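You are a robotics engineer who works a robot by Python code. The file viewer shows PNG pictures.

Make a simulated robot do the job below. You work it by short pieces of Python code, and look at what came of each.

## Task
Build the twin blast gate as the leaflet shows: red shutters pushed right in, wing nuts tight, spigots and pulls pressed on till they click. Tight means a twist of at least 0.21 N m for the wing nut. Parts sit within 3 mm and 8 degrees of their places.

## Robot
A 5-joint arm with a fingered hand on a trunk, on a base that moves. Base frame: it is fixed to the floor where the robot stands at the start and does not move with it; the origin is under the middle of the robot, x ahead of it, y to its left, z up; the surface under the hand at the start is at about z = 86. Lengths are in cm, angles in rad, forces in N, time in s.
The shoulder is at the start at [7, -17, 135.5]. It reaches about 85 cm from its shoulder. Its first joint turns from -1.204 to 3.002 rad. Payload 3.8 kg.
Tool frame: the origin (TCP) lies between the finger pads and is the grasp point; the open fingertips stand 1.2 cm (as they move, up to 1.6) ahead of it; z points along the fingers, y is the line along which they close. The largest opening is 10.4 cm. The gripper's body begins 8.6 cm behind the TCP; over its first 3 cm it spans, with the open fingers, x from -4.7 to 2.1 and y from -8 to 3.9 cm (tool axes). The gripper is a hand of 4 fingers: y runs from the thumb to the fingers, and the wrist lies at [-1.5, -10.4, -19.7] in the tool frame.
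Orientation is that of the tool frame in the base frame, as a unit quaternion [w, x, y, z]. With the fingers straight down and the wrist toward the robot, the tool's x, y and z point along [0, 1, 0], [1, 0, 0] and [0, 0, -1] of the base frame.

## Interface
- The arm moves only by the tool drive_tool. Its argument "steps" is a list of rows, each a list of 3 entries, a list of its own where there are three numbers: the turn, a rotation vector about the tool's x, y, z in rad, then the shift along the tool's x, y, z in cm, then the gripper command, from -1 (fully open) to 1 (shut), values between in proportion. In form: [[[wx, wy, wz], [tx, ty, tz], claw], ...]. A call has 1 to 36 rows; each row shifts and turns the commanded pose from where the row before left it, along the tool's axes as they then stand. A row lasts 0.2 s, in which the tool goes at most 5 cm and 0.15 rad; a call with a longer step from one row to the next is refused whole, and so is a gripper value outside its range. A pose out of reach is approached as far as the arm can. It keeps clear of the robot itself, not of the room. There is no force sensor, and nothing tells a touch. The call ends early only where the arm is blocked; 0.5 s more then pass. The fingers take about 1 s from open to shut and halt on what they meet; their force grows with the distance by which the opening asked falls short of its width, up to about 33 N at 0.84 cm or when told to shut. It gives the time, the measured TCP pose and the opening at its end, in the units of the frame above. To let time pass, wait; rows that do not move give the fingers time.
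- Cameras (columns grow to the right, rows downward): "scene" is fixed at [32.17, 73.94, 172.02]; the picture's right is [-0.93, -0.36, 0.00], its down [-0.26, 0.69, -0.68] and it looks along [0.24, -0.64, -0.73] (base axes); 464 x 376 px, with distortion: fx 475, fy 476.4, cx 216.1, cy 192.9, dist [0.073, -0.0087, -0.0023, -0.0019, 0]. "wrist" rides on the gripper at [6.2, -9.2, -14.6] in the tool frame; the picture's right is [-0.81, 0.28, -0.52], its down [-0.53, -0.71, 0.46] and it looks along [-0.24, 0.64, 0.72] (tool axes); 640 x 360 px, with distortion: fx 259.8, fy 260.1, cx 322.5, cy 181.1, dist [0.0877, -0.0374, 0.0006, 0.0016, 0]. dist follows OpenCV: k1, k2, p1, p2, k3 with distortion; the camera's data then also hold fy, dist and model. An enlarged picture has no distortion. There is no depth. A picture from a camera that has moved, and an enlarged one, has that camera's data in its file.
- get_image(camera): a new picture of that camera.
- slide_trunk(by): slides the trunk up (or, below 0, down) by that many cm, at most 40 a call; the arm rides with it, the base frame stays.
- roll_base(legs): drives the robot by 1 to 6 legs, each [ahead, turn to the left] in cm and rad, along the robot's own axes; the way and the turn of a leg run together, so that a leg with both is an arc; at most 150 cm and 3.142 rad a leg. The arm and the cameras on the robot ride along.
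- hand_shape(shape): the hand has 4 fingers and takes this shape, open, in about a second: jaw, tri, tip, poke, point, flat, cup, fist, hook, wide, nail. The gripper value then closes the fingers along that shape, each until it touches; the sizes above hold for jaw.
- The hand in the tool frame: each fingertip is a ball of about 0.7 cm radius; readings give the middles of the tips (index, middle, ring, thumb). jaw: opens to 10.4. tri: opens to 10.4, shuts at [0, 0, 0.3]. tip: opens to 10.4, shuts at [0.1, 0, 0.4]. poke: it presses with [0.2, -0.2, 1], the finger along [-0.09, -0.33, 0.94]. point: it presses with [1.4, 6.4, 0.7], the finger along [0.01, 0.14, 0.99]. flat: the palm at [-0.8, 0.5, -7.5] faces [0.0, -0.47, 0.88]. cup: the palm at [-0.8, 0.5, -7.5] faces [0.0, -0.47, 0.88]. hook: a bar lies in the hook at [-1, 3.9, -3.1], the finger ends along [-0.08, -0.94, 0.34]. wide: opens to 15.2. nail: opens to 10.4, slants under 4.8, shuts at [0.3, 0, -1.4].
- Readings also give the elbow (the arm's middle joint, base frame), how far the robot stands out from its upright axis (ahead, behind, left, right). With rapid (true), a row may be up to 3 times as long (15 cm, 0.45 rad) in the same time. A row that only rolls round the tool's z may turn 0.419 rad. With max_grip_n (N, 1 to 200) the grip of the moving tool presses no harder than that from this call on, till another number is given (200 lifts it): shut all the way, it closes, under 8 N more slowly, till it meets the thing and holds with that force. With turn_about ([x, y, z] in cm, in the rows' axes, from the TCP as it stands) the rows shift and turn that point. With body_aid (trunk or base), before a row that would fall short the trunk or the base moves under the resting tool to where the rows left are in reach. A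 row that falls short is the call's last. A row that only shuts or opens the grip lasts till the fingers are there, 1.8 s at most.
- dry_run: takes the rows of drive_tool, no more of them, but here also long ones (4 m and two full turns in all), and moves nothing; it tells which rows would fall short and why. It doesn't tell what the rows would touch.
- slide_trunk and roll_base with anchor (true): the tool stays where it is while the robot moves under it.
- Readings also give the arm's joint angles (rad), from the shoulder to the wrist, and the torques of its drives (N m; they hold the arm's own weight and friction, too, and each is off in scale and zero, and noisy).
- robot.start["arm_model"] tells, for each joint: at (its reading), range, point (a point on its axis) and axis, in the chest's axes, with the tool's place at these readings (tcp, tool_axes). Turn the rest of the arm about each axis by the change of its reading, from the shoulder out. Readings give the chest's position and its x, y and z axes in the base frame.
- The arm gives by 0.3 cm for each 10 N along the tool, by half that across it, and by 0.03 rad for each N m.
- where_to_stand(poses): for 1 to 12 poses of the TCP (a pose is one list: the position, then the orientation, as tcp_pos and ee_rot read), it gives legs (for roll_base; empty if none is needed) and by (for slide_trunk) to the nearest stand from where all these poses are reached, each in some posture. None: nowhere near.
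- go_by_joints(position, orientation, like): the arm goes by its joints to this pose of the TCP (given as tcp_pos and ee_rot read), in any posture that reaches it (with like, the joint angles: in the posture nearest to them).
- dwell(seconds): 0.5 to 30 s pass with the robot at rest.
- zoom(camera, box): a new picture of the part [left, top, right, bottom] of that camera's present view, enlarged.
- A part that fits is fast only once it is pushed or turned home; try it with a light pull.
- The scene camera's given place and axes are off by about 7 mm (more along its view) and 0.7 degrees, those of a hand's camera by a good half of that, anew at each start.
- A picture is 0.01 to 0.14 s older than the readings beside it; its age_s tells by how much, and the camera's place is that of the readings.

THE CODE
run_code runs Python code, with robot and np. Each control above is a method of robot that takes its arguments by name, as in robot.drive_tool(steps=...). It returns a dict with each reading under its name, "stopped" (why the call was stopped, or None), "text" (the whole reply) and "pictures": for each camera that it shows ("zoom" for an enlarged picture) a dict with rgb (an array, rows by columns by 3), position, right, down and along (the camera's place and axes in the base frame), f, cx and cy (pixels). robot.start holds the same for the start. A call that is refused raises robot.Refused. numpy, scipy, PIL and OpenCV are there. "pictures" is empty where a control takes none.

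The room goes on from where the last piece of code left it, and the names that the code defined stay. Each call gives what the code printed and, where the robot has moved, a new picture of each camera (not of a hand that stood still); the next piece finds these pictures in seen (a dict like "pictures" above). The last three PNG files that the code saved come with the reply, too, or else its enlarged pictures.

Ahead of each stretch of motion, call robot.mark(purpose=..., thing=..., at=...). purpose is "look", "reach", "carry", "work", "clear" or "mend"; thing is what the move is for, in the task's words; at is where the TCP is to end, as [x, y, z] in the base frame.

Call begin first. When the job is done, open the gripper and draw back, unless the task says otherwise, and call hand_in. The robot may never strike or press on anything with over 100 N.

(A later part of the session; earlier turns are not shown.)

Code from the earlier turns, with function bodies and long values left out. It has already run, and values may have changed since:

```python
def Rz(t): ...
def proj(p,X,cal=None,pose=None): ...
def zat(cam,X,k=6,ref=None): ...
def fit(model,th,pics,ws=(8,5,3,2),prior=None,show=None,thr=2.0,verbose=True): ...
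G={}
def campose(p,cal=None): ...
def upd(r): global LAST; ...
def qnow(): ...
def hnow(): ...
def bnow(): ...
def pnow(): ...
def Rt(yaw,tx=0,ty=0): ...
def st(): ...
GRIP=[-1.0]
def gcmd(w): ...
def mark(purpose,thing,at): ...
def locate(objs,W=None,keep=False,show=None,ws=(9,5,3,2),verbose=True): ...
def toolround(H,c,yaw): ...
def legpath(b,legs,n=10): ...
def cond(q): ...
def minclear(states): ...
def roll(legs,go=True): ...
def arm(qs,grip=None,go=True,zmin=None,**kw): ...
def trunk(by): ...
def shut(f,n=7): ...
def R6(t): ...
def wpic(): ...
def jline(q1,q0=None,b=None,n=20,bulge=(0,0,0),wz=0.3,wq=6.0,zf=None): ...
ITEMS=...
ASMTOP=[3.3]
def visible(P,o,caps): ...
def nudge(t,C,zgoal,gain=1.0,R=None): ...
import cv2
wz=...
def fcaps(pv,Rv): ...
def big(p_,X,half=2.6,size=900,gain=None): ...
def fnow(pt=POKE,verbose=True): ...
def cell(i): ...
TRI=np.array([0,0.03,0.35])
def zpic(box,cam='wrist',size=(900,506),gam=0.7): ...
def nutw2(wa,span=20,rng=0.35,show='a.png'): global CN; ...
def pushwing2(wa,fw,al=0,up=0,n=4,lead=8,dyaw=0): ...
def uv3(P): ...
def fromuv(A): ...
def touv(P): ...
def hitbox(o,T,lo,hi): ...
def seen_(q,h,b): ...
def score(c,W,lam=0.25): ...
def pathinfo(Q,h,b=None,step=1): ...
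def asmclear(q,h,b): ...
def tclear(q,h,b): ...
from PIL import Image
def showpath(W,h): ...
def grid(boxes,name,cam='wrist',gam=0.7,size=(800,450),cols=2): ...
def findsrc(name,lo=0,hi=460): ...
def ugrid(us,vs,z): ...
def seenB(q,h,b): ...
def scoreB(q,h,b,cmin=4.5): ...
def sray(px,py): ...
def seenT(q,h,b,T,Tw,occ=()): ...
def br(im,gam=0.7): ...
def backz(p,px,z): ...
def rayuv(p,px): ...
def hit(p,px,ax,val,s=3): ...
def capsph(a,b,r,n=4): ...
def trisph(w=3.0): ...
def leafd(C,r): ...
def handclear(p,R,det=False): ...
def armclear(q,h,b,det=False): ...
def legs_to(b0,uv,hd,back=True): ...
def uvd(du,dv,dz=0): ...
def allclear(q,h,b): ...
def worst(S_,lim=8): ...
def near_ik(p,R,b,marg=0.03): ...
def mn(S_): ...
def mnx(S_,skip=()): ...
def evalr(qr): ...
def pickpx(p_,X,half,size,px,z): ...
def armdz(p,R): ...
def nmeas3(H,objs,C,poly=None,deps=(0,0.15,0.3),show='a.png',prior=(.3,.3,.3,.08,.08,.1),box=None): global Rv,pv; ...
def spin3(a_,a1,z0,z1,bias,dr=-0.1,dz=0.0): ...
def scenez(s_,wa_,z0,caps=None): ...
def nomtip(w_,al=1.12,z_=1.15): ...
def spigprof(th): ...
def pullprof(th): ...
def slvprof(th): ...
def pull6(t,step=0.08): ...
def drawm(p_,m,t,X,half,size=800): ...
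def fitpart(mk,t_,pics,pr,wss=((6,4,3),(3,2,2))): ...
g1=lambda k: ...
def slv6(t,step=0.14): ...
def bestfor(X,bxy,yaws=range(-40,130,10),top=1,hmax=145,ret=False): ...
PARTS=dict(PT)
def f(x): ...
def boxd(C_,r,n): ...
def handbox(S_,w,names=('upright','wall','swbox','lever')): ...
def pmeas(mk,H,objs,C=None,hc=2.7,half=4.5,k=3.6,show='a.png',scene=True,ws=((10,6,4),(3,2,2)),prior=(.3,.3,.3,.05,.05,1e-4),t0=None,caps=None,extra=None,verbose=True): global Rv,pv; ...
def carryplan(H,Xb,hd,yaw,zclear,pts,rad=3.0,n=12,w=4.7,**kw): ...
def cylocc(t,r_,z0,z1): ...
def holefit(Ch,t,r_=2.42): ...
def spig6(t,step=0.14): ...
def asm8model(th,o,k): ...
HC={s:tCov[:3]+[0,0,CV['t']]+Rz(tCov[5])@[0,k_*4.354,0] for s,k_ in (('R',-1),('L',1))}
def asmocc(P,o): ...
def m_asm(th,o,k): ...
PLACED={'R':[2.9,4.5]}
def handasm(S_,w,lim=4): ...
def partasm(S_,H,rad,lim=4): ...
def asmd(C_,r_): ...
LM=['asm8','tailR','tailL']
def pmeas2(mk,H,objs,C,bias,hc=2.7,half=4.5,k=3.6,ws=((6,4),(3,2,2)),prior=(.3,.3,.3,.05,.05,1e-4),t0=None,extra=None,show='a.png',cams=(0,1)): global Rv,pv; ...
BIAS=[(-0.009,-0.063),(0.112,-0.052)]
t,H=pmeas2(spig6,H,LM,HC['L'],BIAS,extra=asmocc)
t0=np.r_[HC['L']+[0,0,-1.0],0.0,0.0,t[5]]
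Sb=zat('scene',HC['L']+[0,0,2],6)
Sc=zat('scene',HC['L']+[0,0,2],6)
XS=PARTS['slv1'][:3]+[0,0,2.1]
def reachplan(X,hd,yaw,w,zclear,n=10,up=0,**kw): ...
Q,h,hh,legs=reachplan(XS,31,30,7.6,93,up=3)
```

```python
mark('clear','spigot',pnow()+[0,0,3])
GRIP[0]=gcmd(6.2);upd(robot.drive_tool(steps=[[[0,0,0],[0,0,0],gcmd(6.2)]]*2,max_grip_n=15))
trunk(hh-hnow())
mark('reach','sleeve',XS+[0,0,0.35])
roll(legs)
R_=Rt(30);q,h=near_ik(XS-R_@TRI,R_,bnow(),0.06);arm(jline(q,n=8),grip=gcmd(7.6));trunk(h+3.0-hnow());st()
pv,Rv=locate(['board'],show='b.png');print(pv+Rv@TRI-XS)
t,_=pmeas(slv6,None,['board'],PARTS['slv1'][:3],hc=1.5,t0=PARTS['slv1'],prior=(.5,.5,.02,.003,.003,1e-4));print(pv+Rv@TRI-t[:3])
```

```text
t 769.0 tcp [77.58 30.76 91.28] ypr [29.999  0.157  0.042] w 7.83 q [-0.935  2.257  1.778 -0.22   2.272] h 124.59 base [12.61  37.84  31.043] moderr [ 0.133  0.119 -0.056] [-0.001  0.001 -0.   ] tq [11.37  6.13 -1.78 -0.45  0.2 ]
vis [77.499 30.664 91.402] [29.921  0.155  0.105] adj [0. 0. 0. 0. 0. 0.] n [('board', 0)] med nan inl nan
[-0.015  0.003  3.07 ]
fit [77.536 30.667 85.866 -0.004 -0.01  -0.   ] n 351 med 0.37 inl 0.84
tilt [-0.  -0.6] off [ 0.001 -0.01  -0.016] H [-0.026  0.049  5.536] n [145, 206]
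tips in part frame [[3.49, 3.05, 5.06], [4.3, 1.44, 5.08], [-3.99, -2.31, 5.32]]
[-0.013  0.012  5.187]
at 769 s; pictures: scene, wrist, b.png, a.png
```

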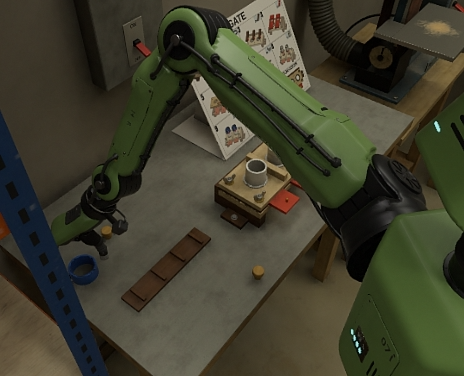

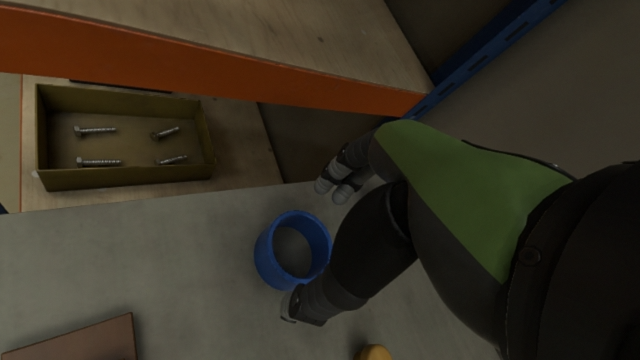

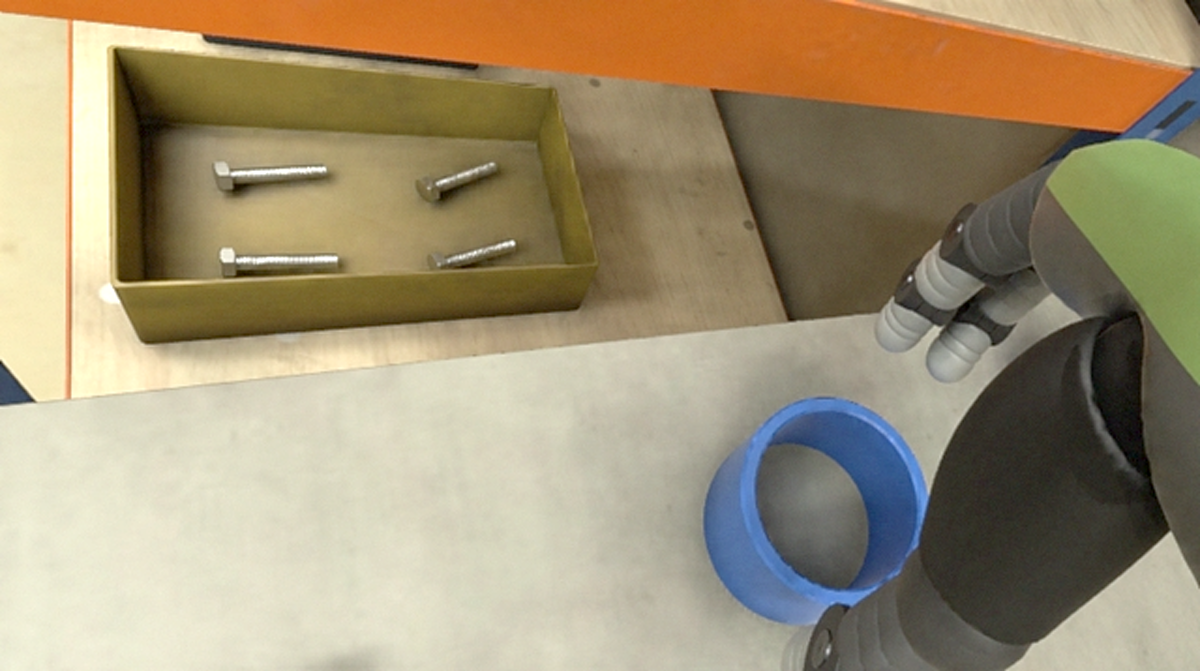

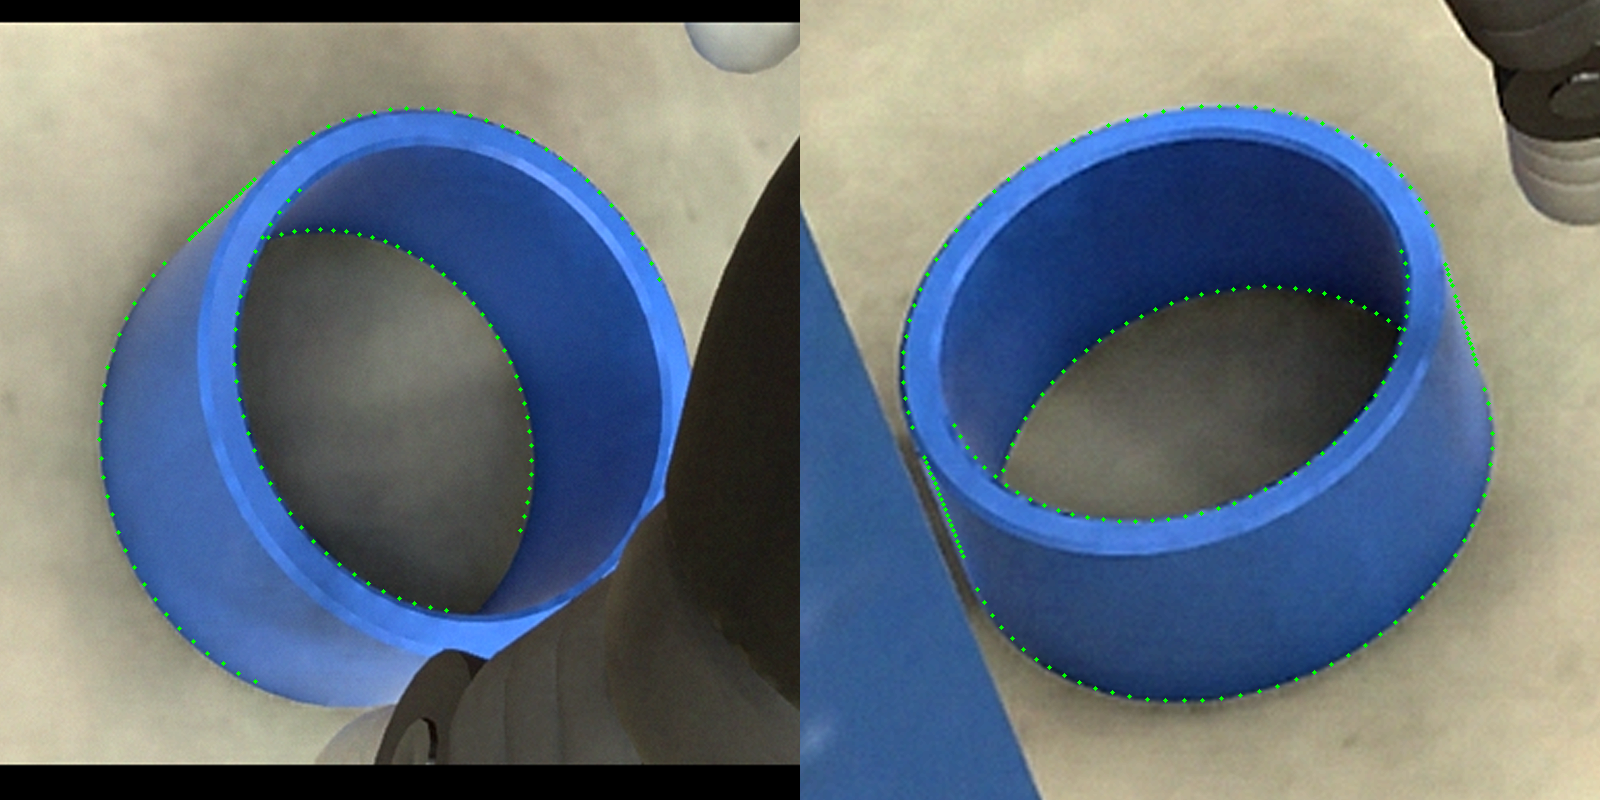

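```python
trunk(-2.95);shut(6,5);st()
t,H=pmeas(slv6,None,None,PARTS['slv1'][:3],hc=1.5,t0=PARTS['slv1'])
ITEMS.pop('slv1')
for hd,yw in ((-10,-10),(-8,-5),(-13,-14)):
    Q,h,hh,legs,p=carryplan(H,HC['R']+[0,0,5.5],hd,yw,99.0,[(0,0,0)],wz=0.2,n=10,w=5.6)
    b_=legpath(bnow(),legs,2)[-1]
    S_=[(x,hh,bnow()) for x in Q]+[(Q[-1],hh,bb) for bb in legpath(bnow(),legs,20)];print('  arm first',hd,yw,handasm(S_,5.6),partasm(S_,H,2.85))
    S_=[(qnow(),hh,bb) for bb in legpath(bnow(),legs,20)]+[(x,hh,b_) for x in Q];print('  roll first',handasm(S_,5.6),partasm(S_,H,2.85))
    S_=[(Q[-1],x,b_) for x in np.linspace(hh,h-5.0,12)];print('  ',handasm(S_,5.6),handasm(S_,6.6),minclear(S_))
```

```text
t 772.5 tcp [77.52 30.66 88.24] ypr [29.999  0.157  0.042] w 4.94 q [-0.935  2.257  1.78  -0.222  2.271] h 121.58 base [12.62  37.79  31.043] moderr [ 0.112  0.052 -0.068] [-0.     0.001 -0.001] tq [11.94  6.69 -1.94 -0.35  0.26]
fit [77.139 30.556 85.955  0.012  0.002  0.   ] n 199 med 0.24 inl 0.93
tilt [0.6 0.3] off [-0.343 -0.238  0.074] H [ 0.018 -0.257  2.264] n [33, 166]
tips in part frame [[2.42, 2.47, 1.91], [3.1, 0.8, 1.88], [-3.05, -1.72, 2.0]]
arm first (np.float64(7.114865775821224), 'upright') {'table': 13.1, 'wall': 24.2, 'leaflet': 12.1, 'asm': 1.6} {'upright': 6.2, 'leaf': 11.9, 'zmin': 14.2}
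roll first (np.float64(6.396885989752358), 'upright') {'table': 13.1, 'wall': 22.4, 'leaflet': 10.4, 'pull1': 16.0, 'asm': 1.6} {'upright': 5.5, 'swbox': 12.0, 'lever': 9.8, 'leaf': 9.1, 'zmin': 14.2}
q [-0.94  1.94  1.92 -0.35  1.93] h 139.4 carry 140.0 now 121.6 [0.6 3.6]
  arm first -10 -10 {'spigR': 2.7, 'spigL': 2.7} {'nuts': 3.9, 'spigR': 1.6, 'spigL': 1.6}
  roll first {'spigR': 2.7} {'spigR': 1.6, 'spigL': 3.4}
   {'cover': 1.6, 'bar': 1.5, 'tails': 3.8, 'nuts': 1.5, 'spigR': -0.5} {'cover': 1.6, 'bar': 1.4, 'tails': 3.5, 'nuts': 1.3, 'spigR': -0.0} (np.float64(11.70566453942256), 'leaflet')
arm first (np.float64(7.293578403562885), 'upright') {'table': 13.1, 'wall': 24.2, 'leaflet': 12.4, 'asm': 1.6} {'upright': 6.4, 'leaf': 12.1, 'zmin': 14.2}
roll first (np.float64(6.396885989752358), 'upright') {'table': 13.1, 'wall': 22.4, 'leaflet': 10.6, 'pull1': 17.3, 'asm': 1.6} {'upright': 5.5, 'swbox': 12.0, 'lever': 9.5, 'leaf': 9.7, 'zmin': 14.2}
q [-0.93  1.84  1.87 -0.28  1.79] h 140.7 carry 141.3 now 121.6 [0.7 3.4]
  arm first -8 -5 {'spigR': 2.7, 'spigL': 2.7} {'nuts': 3.9, 'spigR': 1.6, 'spigL': 1.6}
  roll first {'spigR': 2.7} {'spigR': 1.6, 'spigL': 3.4}
   {'cover': 1.6, 'bar': 1.2, 'tails': 3.8, 'nuts': 1.2, 'spigR': -0.5} {'cover': 1.6, 'bar': 1.0, 'tails': 3.6, 'nuts': 1.0, 'spigR': -0.0} (np.float64(11.699517313676994), 'leaflet')
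arm first (np.float64(6.819224620776966), 'upright') {'table': 13.1, 'wall': 24.2, 'leaflet': 12.3, 'asm': 1.6} {'upright': 5.9, 'leaf': 11.7, 'zmin': 14.2}
roll first (np.float64(6.396885989752358), 'upright') {'table': 13.1, 'wall': 22.4, 'leaflet': 9.5, 'pull1': 14.3, 'asm': 1.6} {'upright': 5.5, 'swbox': 12.0, 'lever': 10.5, 'leaf': 8.3, 'zmin': 14.2}
q [-0.94  2.07  1.95 -0.4   2.08] h 137.7 carry 138.2 now 121.6 [0.5 3.7]
  arm first -13 -14 {'spigR': 2.7, 'spigL': 2.7} {'nuts': 3.9, 'spigR': 1.6, 'spigL': 1.6}
  roll first {'spigR': 2.7} {'spigR': 1.6, 'spigL': 3.4}
   {'cover': 1.6, 'bar': 1.7, 'tails': 3.8, 'nuts': 1.3, 'spigR': -0.5} {'cover': 1.6, 'bar': 1.7, 'tails': 3.5, 'nuts': 1.3, 'spigR': -0.0} (np.float64(11.733698644265587), 'leaflet')
at 773 s; pictures: scene, wrist, a.png
```

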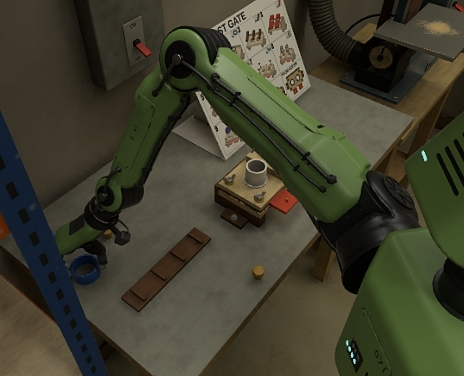

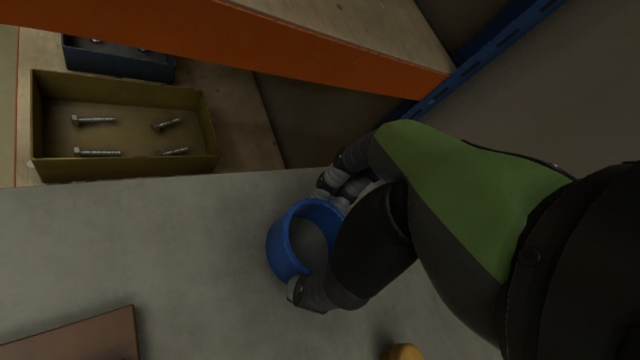

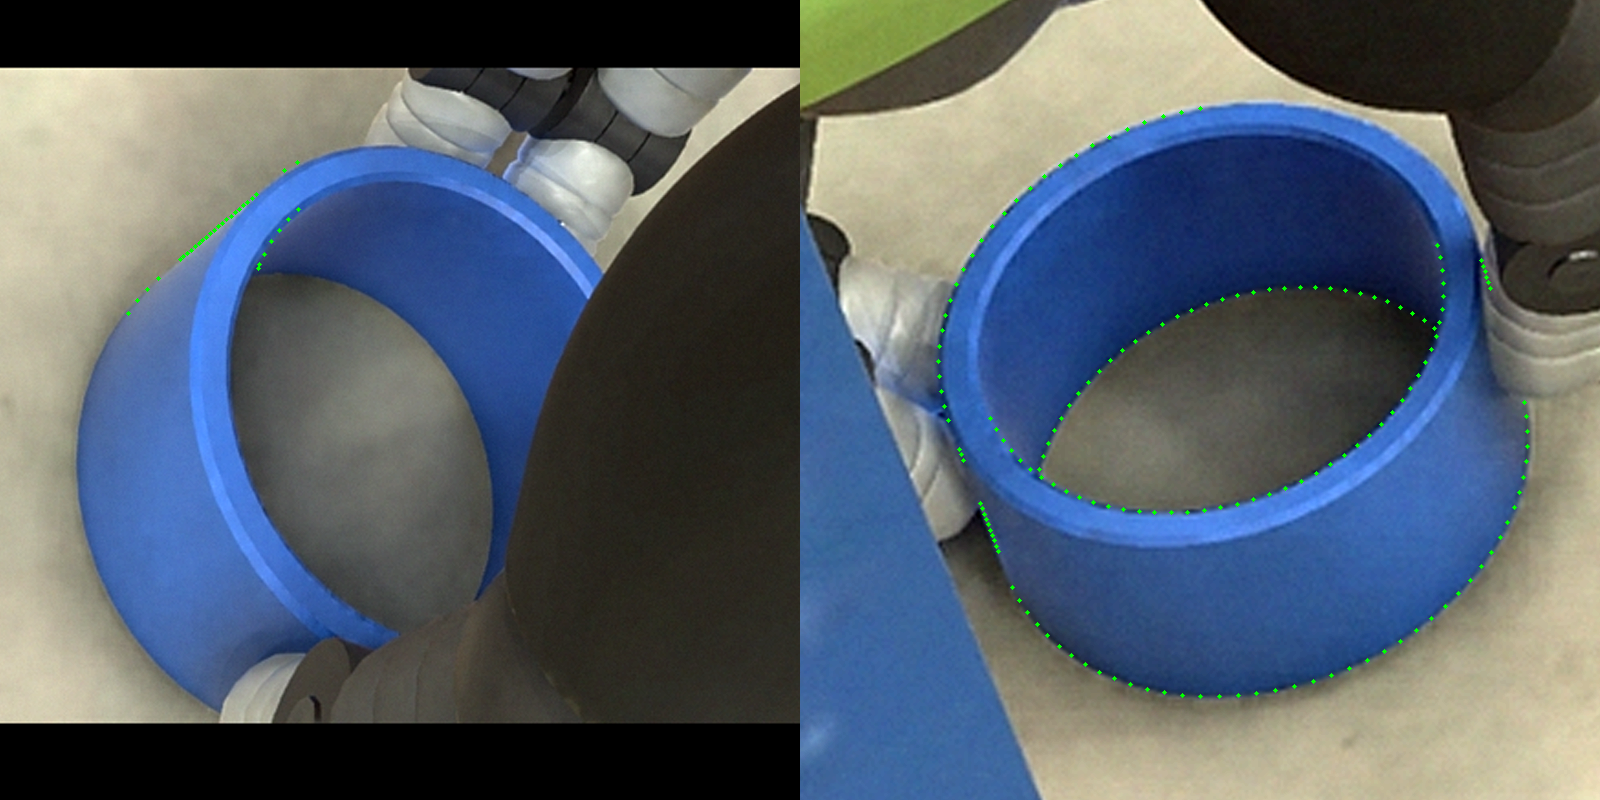

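```python
H=(np.array([0.02,-0.3,2.4]),H[1])
Q,h,hh,legs,p=carryplan(H,HC['R']+[0,0,5.5],-10,-10,99.3,[(0,0,0)],wz=0.2,n=10,w=5.6)
mark('carry','sleeve',p-[0,0,5.0])
trunk(hh-hnow());roll(legs)
p,R_=toolround(H,HC['R']+[0,0,5.5],-10);q,h=near_ik(p,R_,bnow());Q=jline(q,n=8,wz=0.3);S_=[(x,hnow(),bnow()) for x in Q];c=partasm(S_,H,2.85);print(c,h,hnow())
assert min(c.values())>1.2
arm(Q);st()
OCC=[cylocc(np.r_[HC['L']-[0,0,0.5],0,0,0],3.1,0,5.4),cylocc(np.r_[HC['R']-[0,0,0.5],0,0,0],3.1,0,10.5)]
def spigLmodel(th,o,k):
    P,T=spig6(TSP['L'])(TSP['L'],o,k) if 'L' not in SPM else SPM['L'](TSP['L'],o,k)
    k_=asmocc(P,o);return P[k_],T[k_]
TSP={s:np.r_[HC[s]-[0,0,1.0],0,0,0] for s in 'RL'};SPM={}
pv,Rv=locate(LM,show='b.png')
t,H=pmeas(slv6,H,LM,HC['R'],hc=1.5)
```

```text
arm first (np.float64(7.111671899595658), 'upright') {'table': 13.4, 'wall': 24.2, 'leaflet': 12.3, 'asm': 1.9} {'upright': 6.2, 'leaf': 12.0, 'zmin': 14.6}
roll first (np.float64(6.396885989752358), 'upright') {'table': 13.4, 'wall': 22.5, 'leaflet': 10.5, 'pull1': 16.3, 'asm': 1.9} {'upright': 5.5, 'swbox': 12.0, 'lever': 9.7, 'leaf': 9.3, 'zmin': 14.6}
q [-0.94  1.94  1.92 -0.35  1.93] h 139.5 carry 140.4 now 121.6 [0.6 3.6]
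{'spigR': 1.8, 'spigL': 3.5} 139.7110606063409 140.55
t 779.1 tcp [ 48.08 -10.14 101.66] ypr [-9.98   0.53  -0.453] w 4.84 q [-0.937  1.927  1.909 -0.347  1.925] h 140.39 base [12.62  37.83  -9.869] moderr [0.044 0.066 0.168] [0.    0.    0.001] tq [ 8.11  7.78 -0.42 -0.07  0.29]
vis [ 48.003 -10.147 101.602] [-9.989  0.625 -0.318] adj [ 0.699  0.514  2.942 -0.059  0.052 -0.081] n [('asm8', 184), ('tailR', 20), ('tailL', 46)] med 0.21 inl 0.96
fit [ 47.715 -10.135  99.134   0.      0.023  -0.699] n 236 med 0.5 inl 0.72
tilt [-0.4  1.3] off [-0.07  -0.171  6.201] H [-0.024 -0.261  2.47 ] n [72, 164]
tips in part frame [[2.33, 2.41, 2.09], [3.17, 0.82, 2.16], [-3.01, -1.53, 2.11]]
at 779 s; pictures: scene, wrist, b.png, a.png
```

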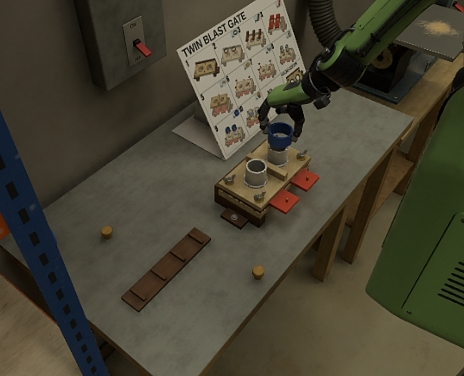

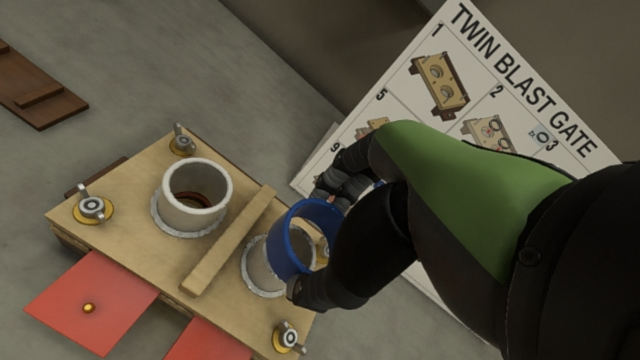

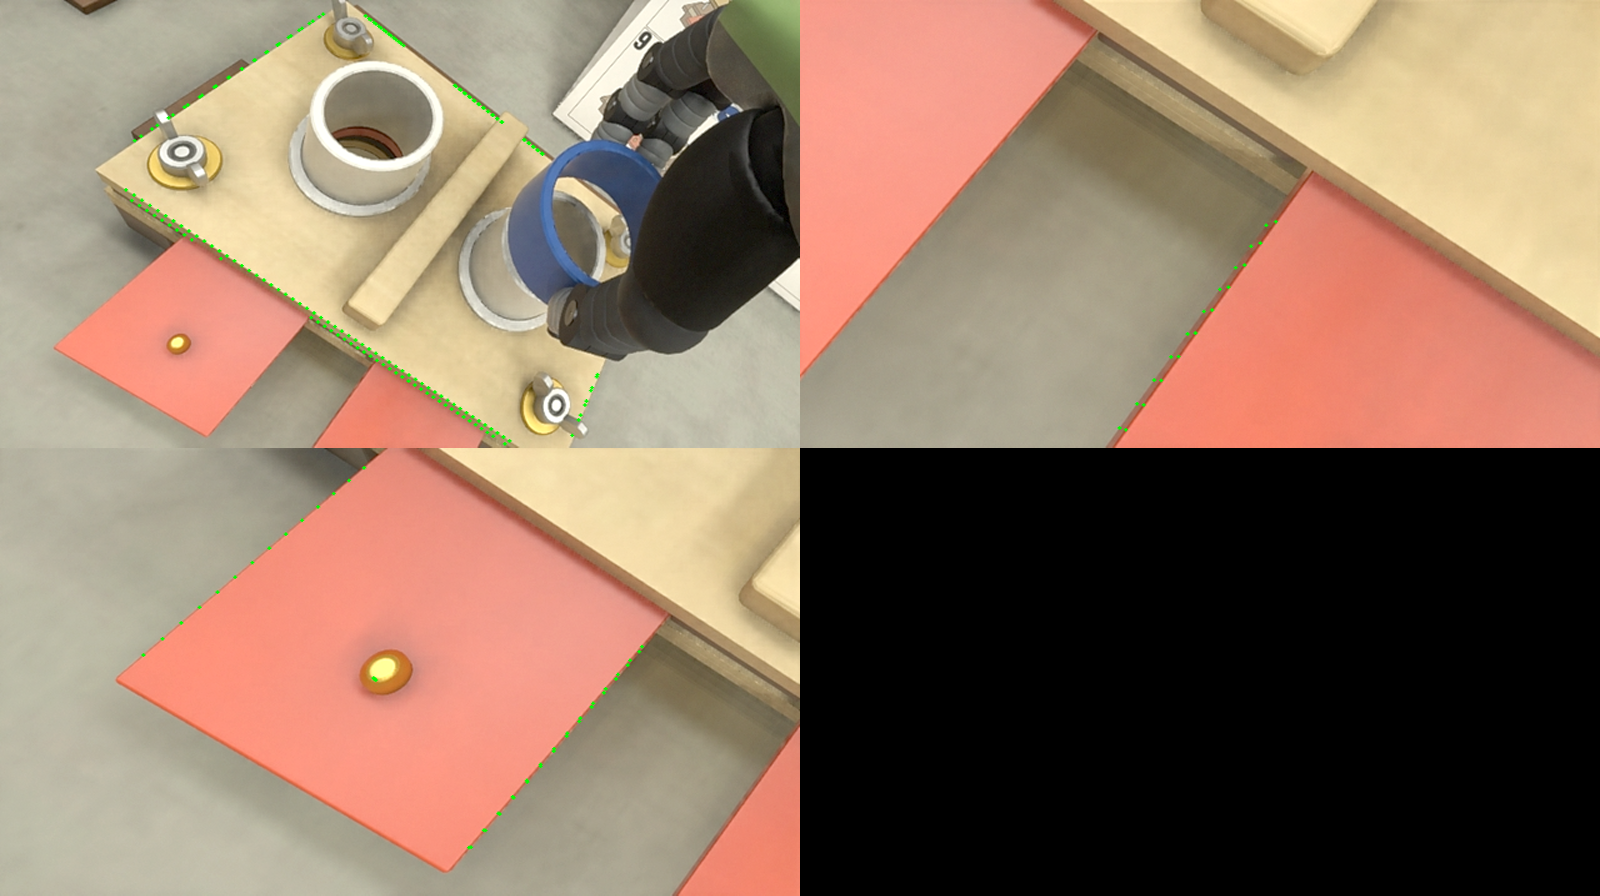

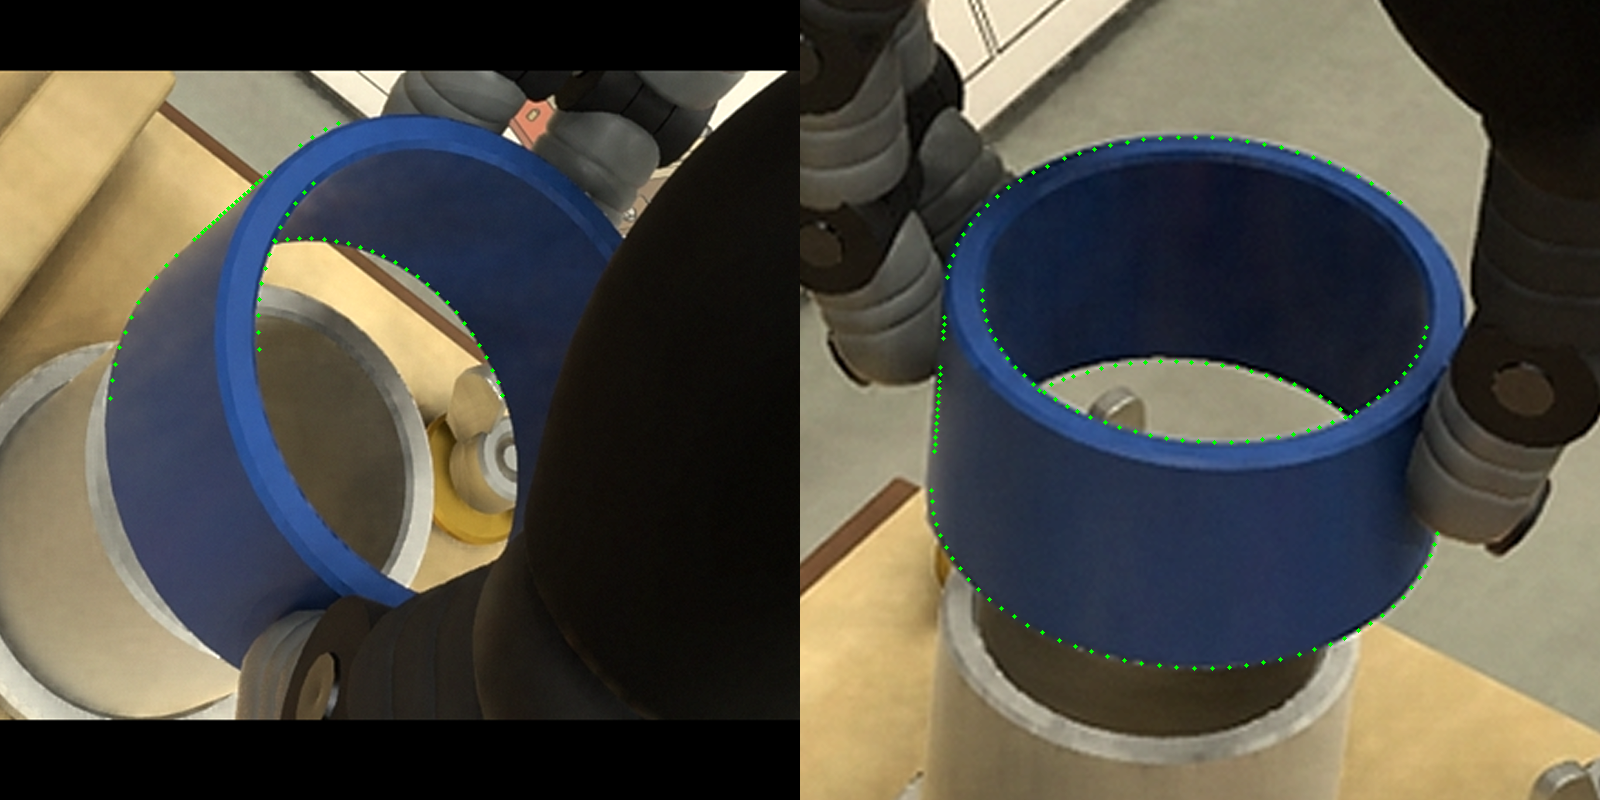

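```python
def tubeocc(t,ri,ro,z0,z1):
    def ex(P,o):
        R=R6(t);Pl=(P-t[:3])@R;ol=R.T@(o-t[:3]);V=ol-Pl;V/=np.linalg.norm(V,axis=1)[:,None];X=Pl[:,None]+V[:,None]*np.linspace(0.1,14,280)[None,:,None];r=np.linalg.norm(X[...,:2],axis=2)
        return ~((r<ro)&(r>ri)&(X[...,2]>z0)&(X[...,2]<z1)).any(1)
    return ex
def spigbias(s,t,zmin=0.3,show='b.png'):
    out=[];ims=[];ts=TSP[s];X=ts[:3]+[0,0,4]
    for p_ in (wz(locate.W,X,3.2),zat('scene',X,6)):
        o=campose(p_)[0];P0,T=spig6(ts)(ts,o,0)
        k=tubeocc(t,2.25,3.0,-0.15,3.15)(P0,o)&visible(P0,o,fcaps(pv,Rv))&asmocc(P0,o)&(P0[:,2]>HC[s][2]+zmin)
        if s=='R': k&=cylocc(TSP['L'],2.9,0,5.6)(P0,o)
        th=fit(lambda th,o,i:(P0[k]+[th[0],th[1],0],T[k]),[0,0],[p_],ws=(7,4,3,2),prior=[.2,.2],verbose=True);out.append((Rz(G['ba']).T@np.r_[th,0])[:2].round(3))
        im,M=big(p_,X,4.5,800)
        for u_,v_ in proj(p_,P0[k][fit.obs[0][2]]+np.r_[th,0])@M[:,:2].T+M[:,2]: cv2.circle(im,(int(u_),int(v_)),2,(0,255,0),-1)
        ims.append(im)
    Image.fromarray(np.hstack(ims)).save(show);print('bias',out);return out
BIAS=spigbias('R',t)
t,H=pmeas2(slv6,H,LM,HC['R'],BIAS,hc=1.5,ws=((10,6,4),(3,2,2)))
```

```text
fit [-0.015 -0.079] n 48 med 0.27 inl 0.9
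fit [ 0.093 -0.108] n 115 med 0.2 inl 0.95
bias [array([ 0.01, -0.08]), array([ 0.122, -0.074])]
fit [ 47.674 -10.02   99.156  -0.002   0.008  -0.699] n 264 med 0.25 inl 0.95
tilt [-0.3  0.4] off [-0.145 -0.074  6.223] H [ 0.083 -0.319  2.448] n [99, 165]
at 779 s; pictures: b.png, a.png
```

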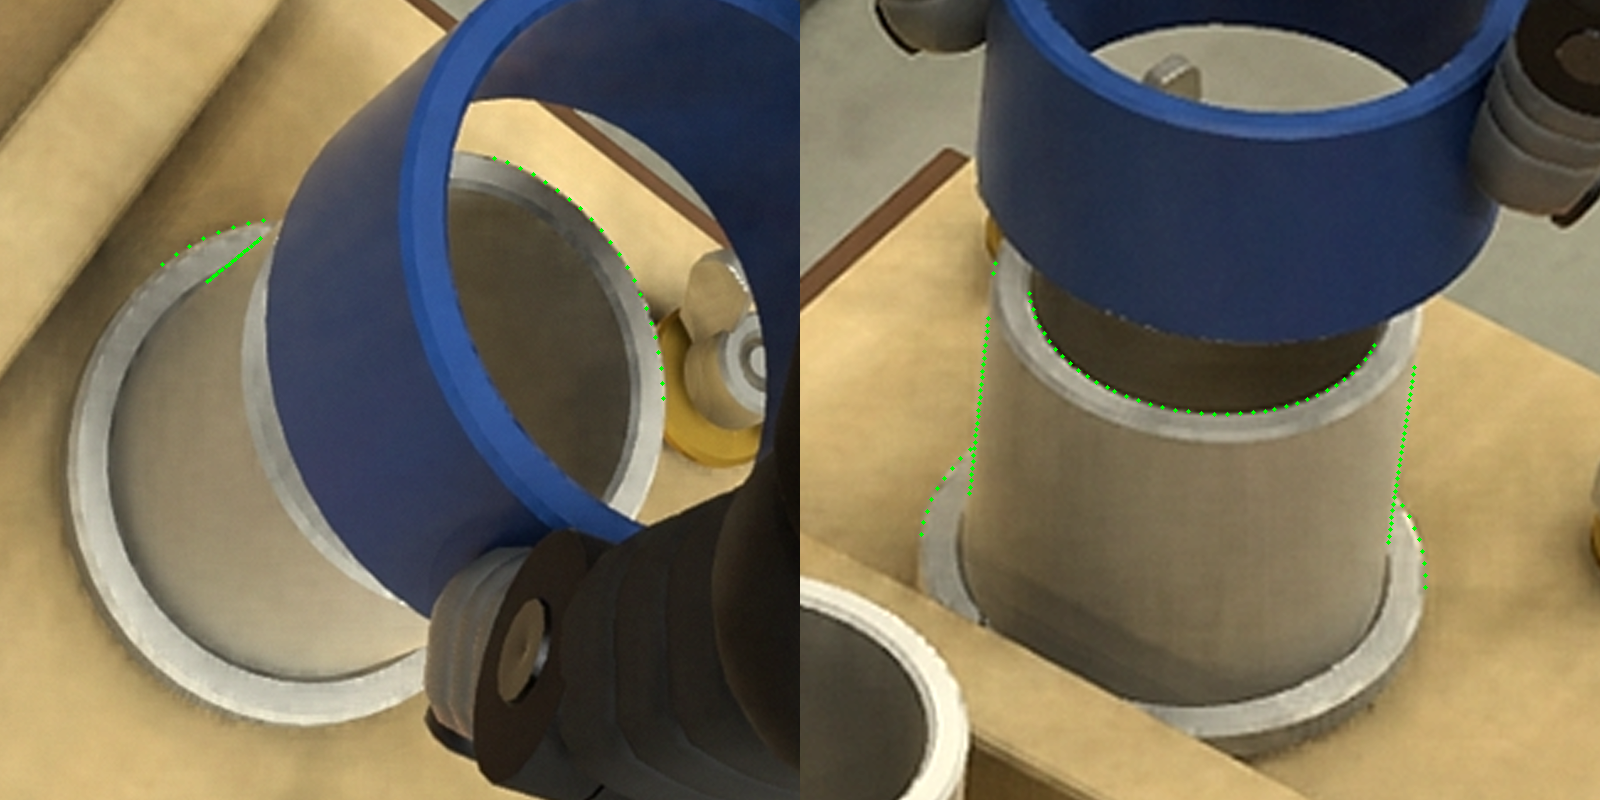

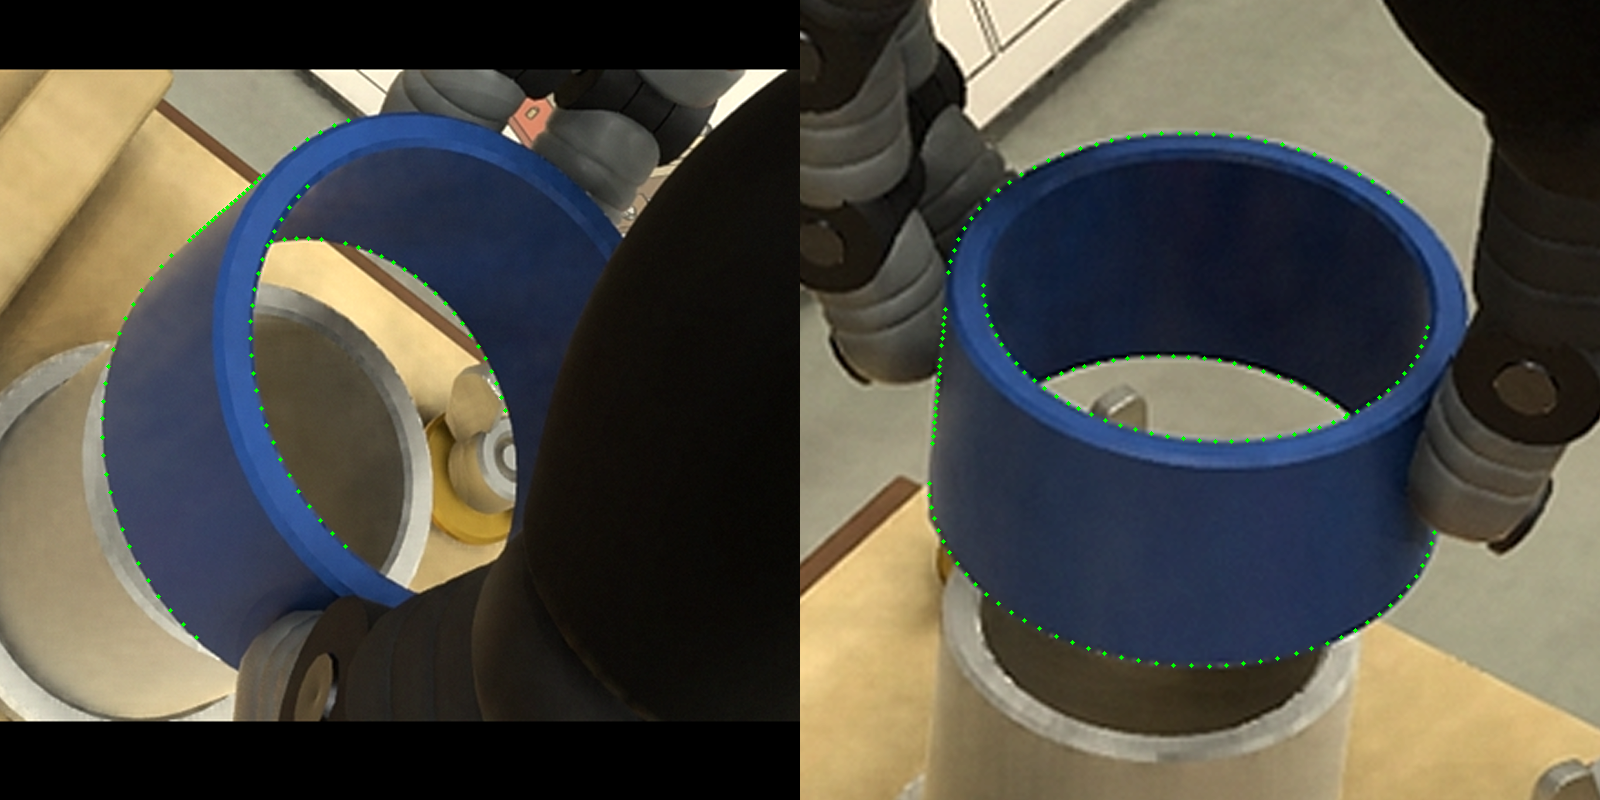

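```python
nudge(t,HC['R'],4.8,gain=1.1)
t,H=pmeas2(slv6,H,LM,HC['R'],BIAS,hc=1.5,ws=((10,6,4),(3,2,2)));B2=spigbias('R',t)
```

```text
t 780.7 tcp [ 48.29  -9.91 100.21] ypr [-9.979  0.544 -0.291] w 4.81 q [-0.937  1.937  1.913 -0.349  1.936] h 139.07 base [12.74  37.91  -9.869] moderr [-0.052 -0.001 -0.107] [ 0.001 -0.     0.001] tq [ 8.36  7.24 -0.49 -0.17  0.2 ]
fit [47.853 -9.906 97.83  -0.003  0.018 -0.698] n 261 med 0.3 inl 0.92
tilt [-0.5  0.9] off [-0.01   0.089  4.897] H [ 0.033 -0.348  2.411] n [98, 163]
fit [-0.024 -0.081] n 29 med 0.13 inl 0.97
fit [ 0.088 -0.105] n 70 med 0.37 inl 0.8
bias [array([ 0.002, -0.085]), array([ 0.116, -0.073])]
at 781 s; pictures: scene, wrist, a.png, b.png
```

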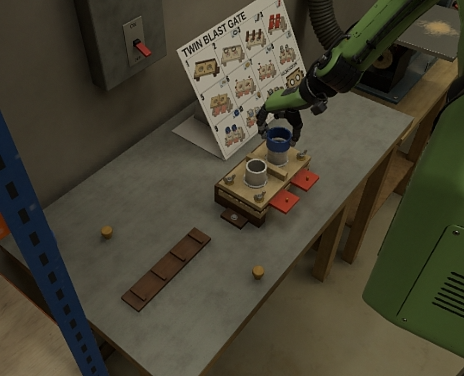

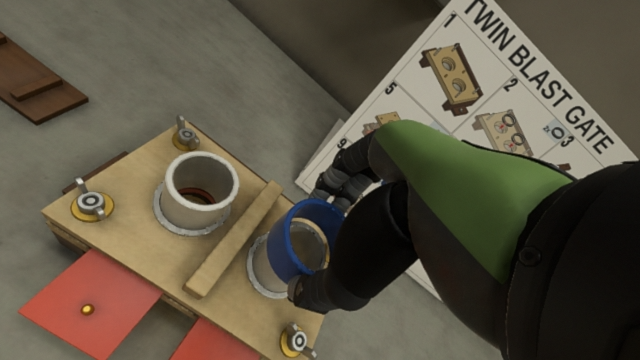

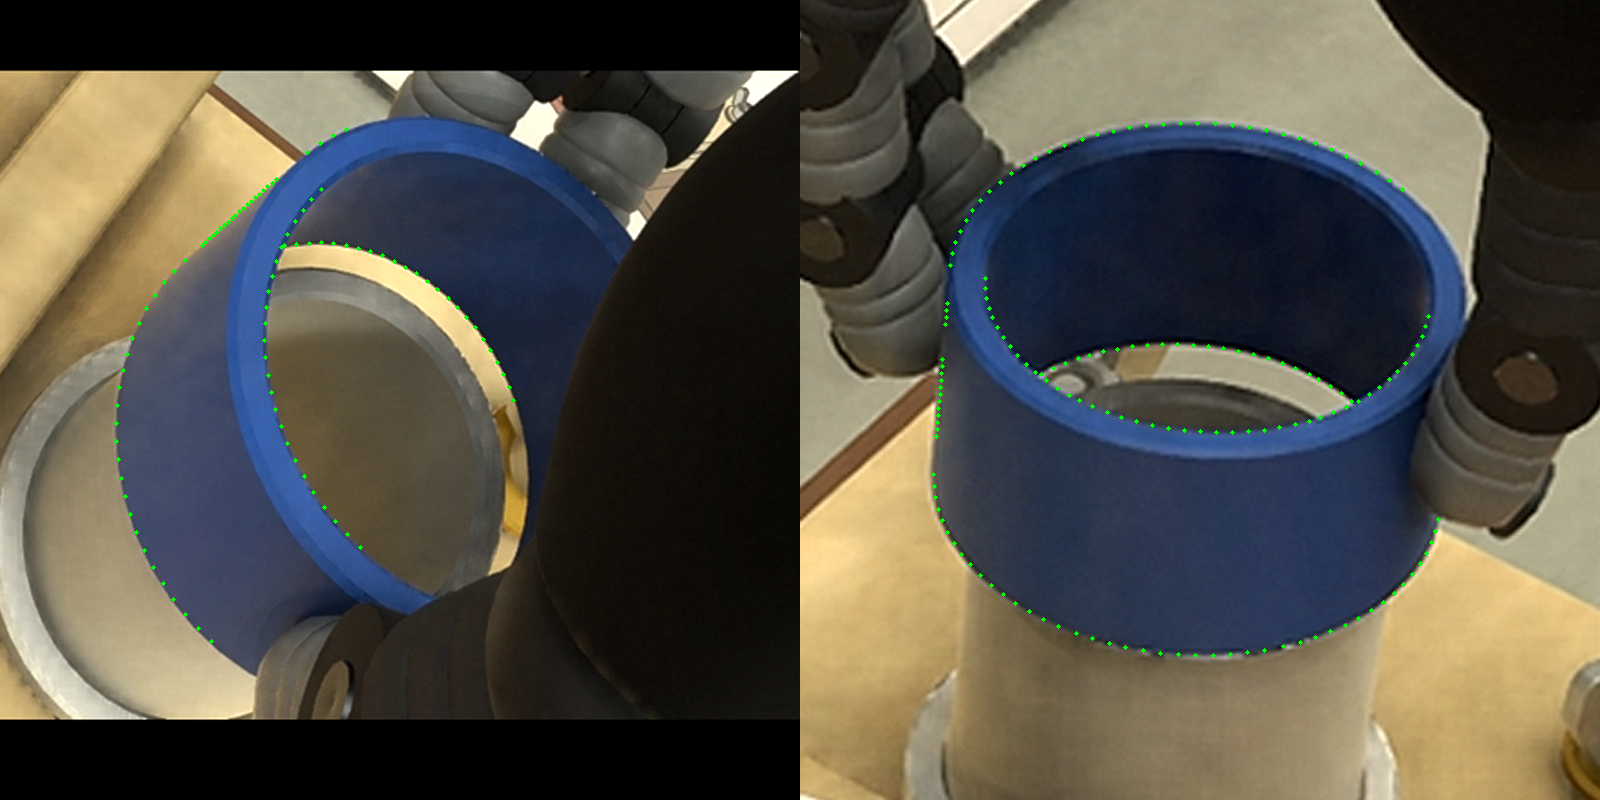

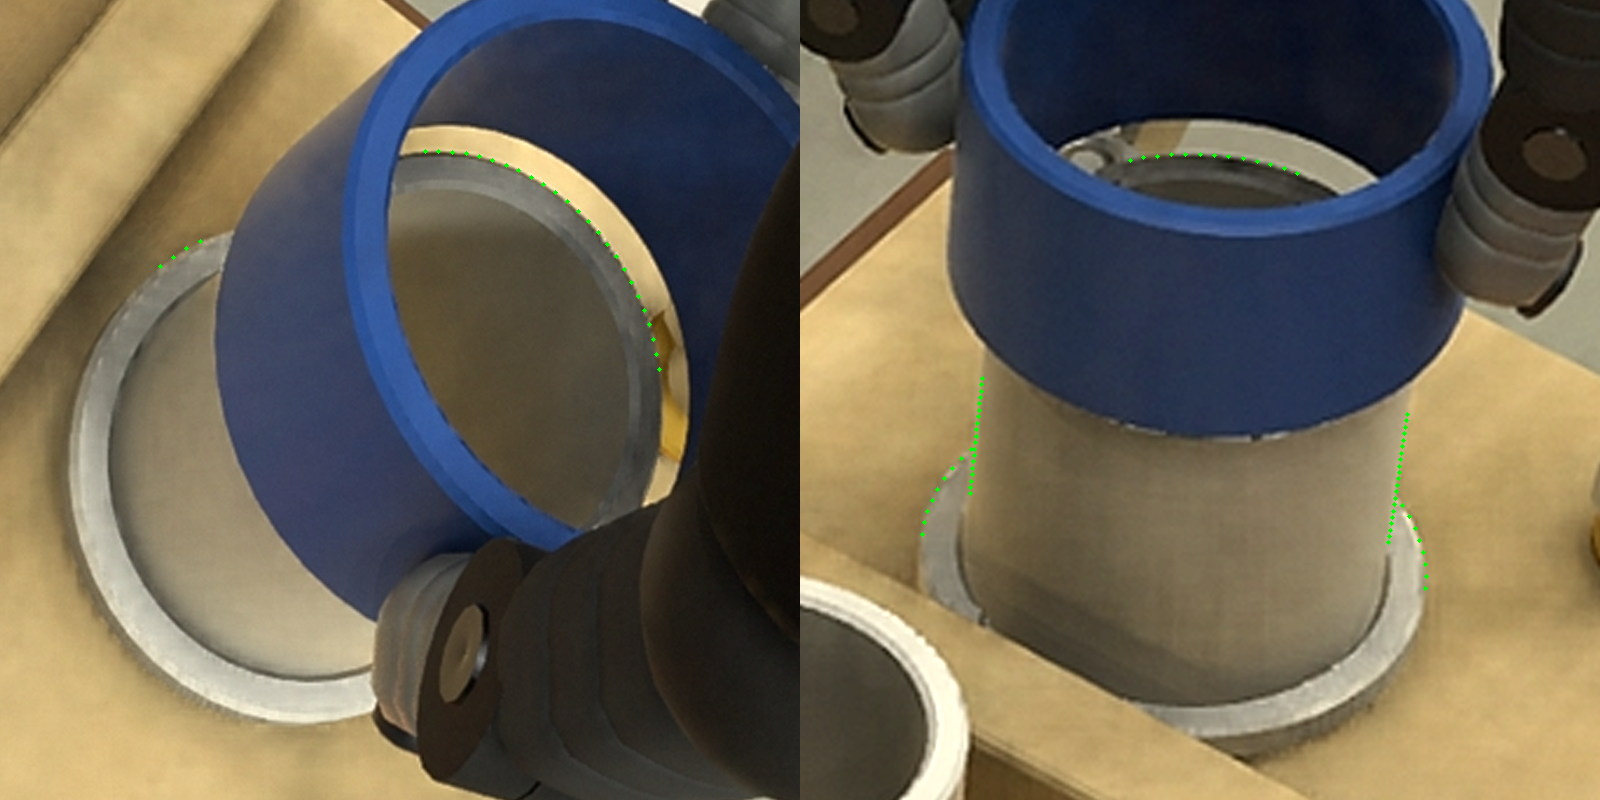

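```python
trunk(-1.0);st();fnow(TRI)
def spocc(s): return cylocc(TSP[s],2.3,0,5.5)
t,H=pmeas2(slv6,H,LM,HC['R'],BIAS,hc=1.5,ws=((10,6,4),(3,2,2)),extra=spocc('R'))
```

```text
t 781.6 tcp [ 48.24 -10.11  99.15] ypr [-10.067   0.544  -0.292] w 4.85 q [-0.937  1.939  1.911 -0.347  1.937] h 137.83 base [12.63  37.91  -9.869] moderr [-0.048 -0.155  0.042] [ 0.001 -0.    -0.001] tq [ 8.91  7.24 -0.35 -0.15  0.22]
F [-2.7 -0.2  3.8] |F| 4.6 dir -176 resid [ 0.19 -0.5  -0.12  0.04  0.  ]
fit [47.863 -9.879 96.783  0.034  0.042 -0.698] n 185 med 0.46 inl 0.72
tilt [1.1 2.9] off [-0.008  0.118  3.851] H [ 0.122 -0.516  2.375] n [63, 122]
at 782 s; pictures: scene, wrist, a.png
```

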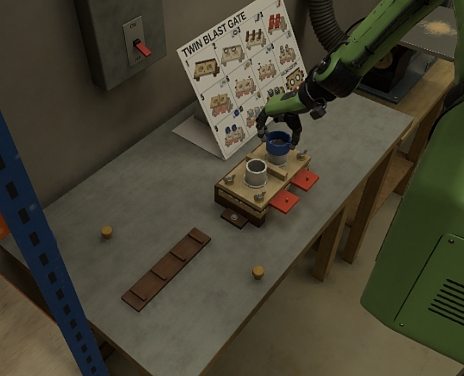

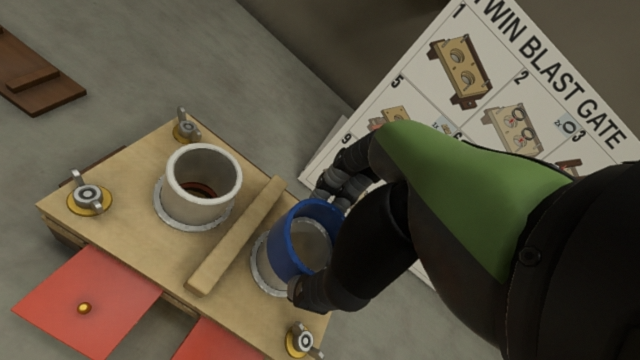

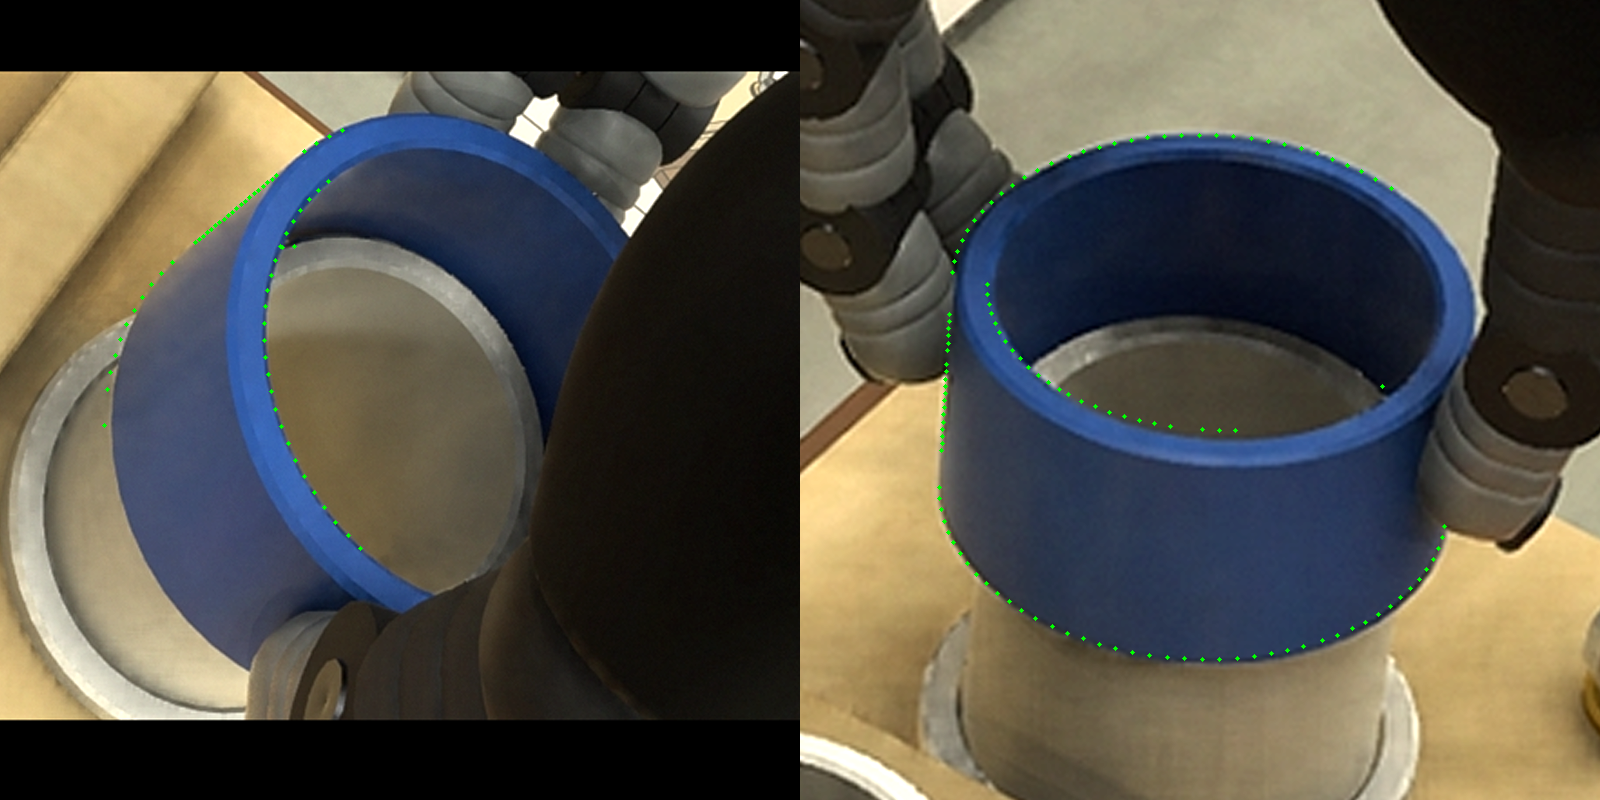

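```python
trunk(-3.5);st();fnow(TRI)
Sb=zat('scene',HC['R']+[0,0,2],6);W_=wz(wpic(),HC['R']+[0,0,2],3.2)
Image.fromarray(np.hstack([big(s,HC['R']+[0,0,2],4.8,800)[0] for s in (W_,Sb)])).save('a.png')
```

```text
t 782.6 tcp [48.16 -9.95 95.69] ypr [-9.981  0.867 -0.32 ] w 4.89 q [-0.942  1.944  1.909 -0.347  1.943] h 134.43 base [12.56  37.99  -9.869] moderr [-0.003 -0.045  0.081] [0.002 0.001 0.002] tq [ 7.83  6.94 -0.38 -0.19  0.23]
F [-0.5 -0.3 -1.3] |F| 1.4 dir -146 resid [ 0.08 -0.44  0.02 -0.01  0.02]
at 783 s; pictures: scene, wrist, a.png
```

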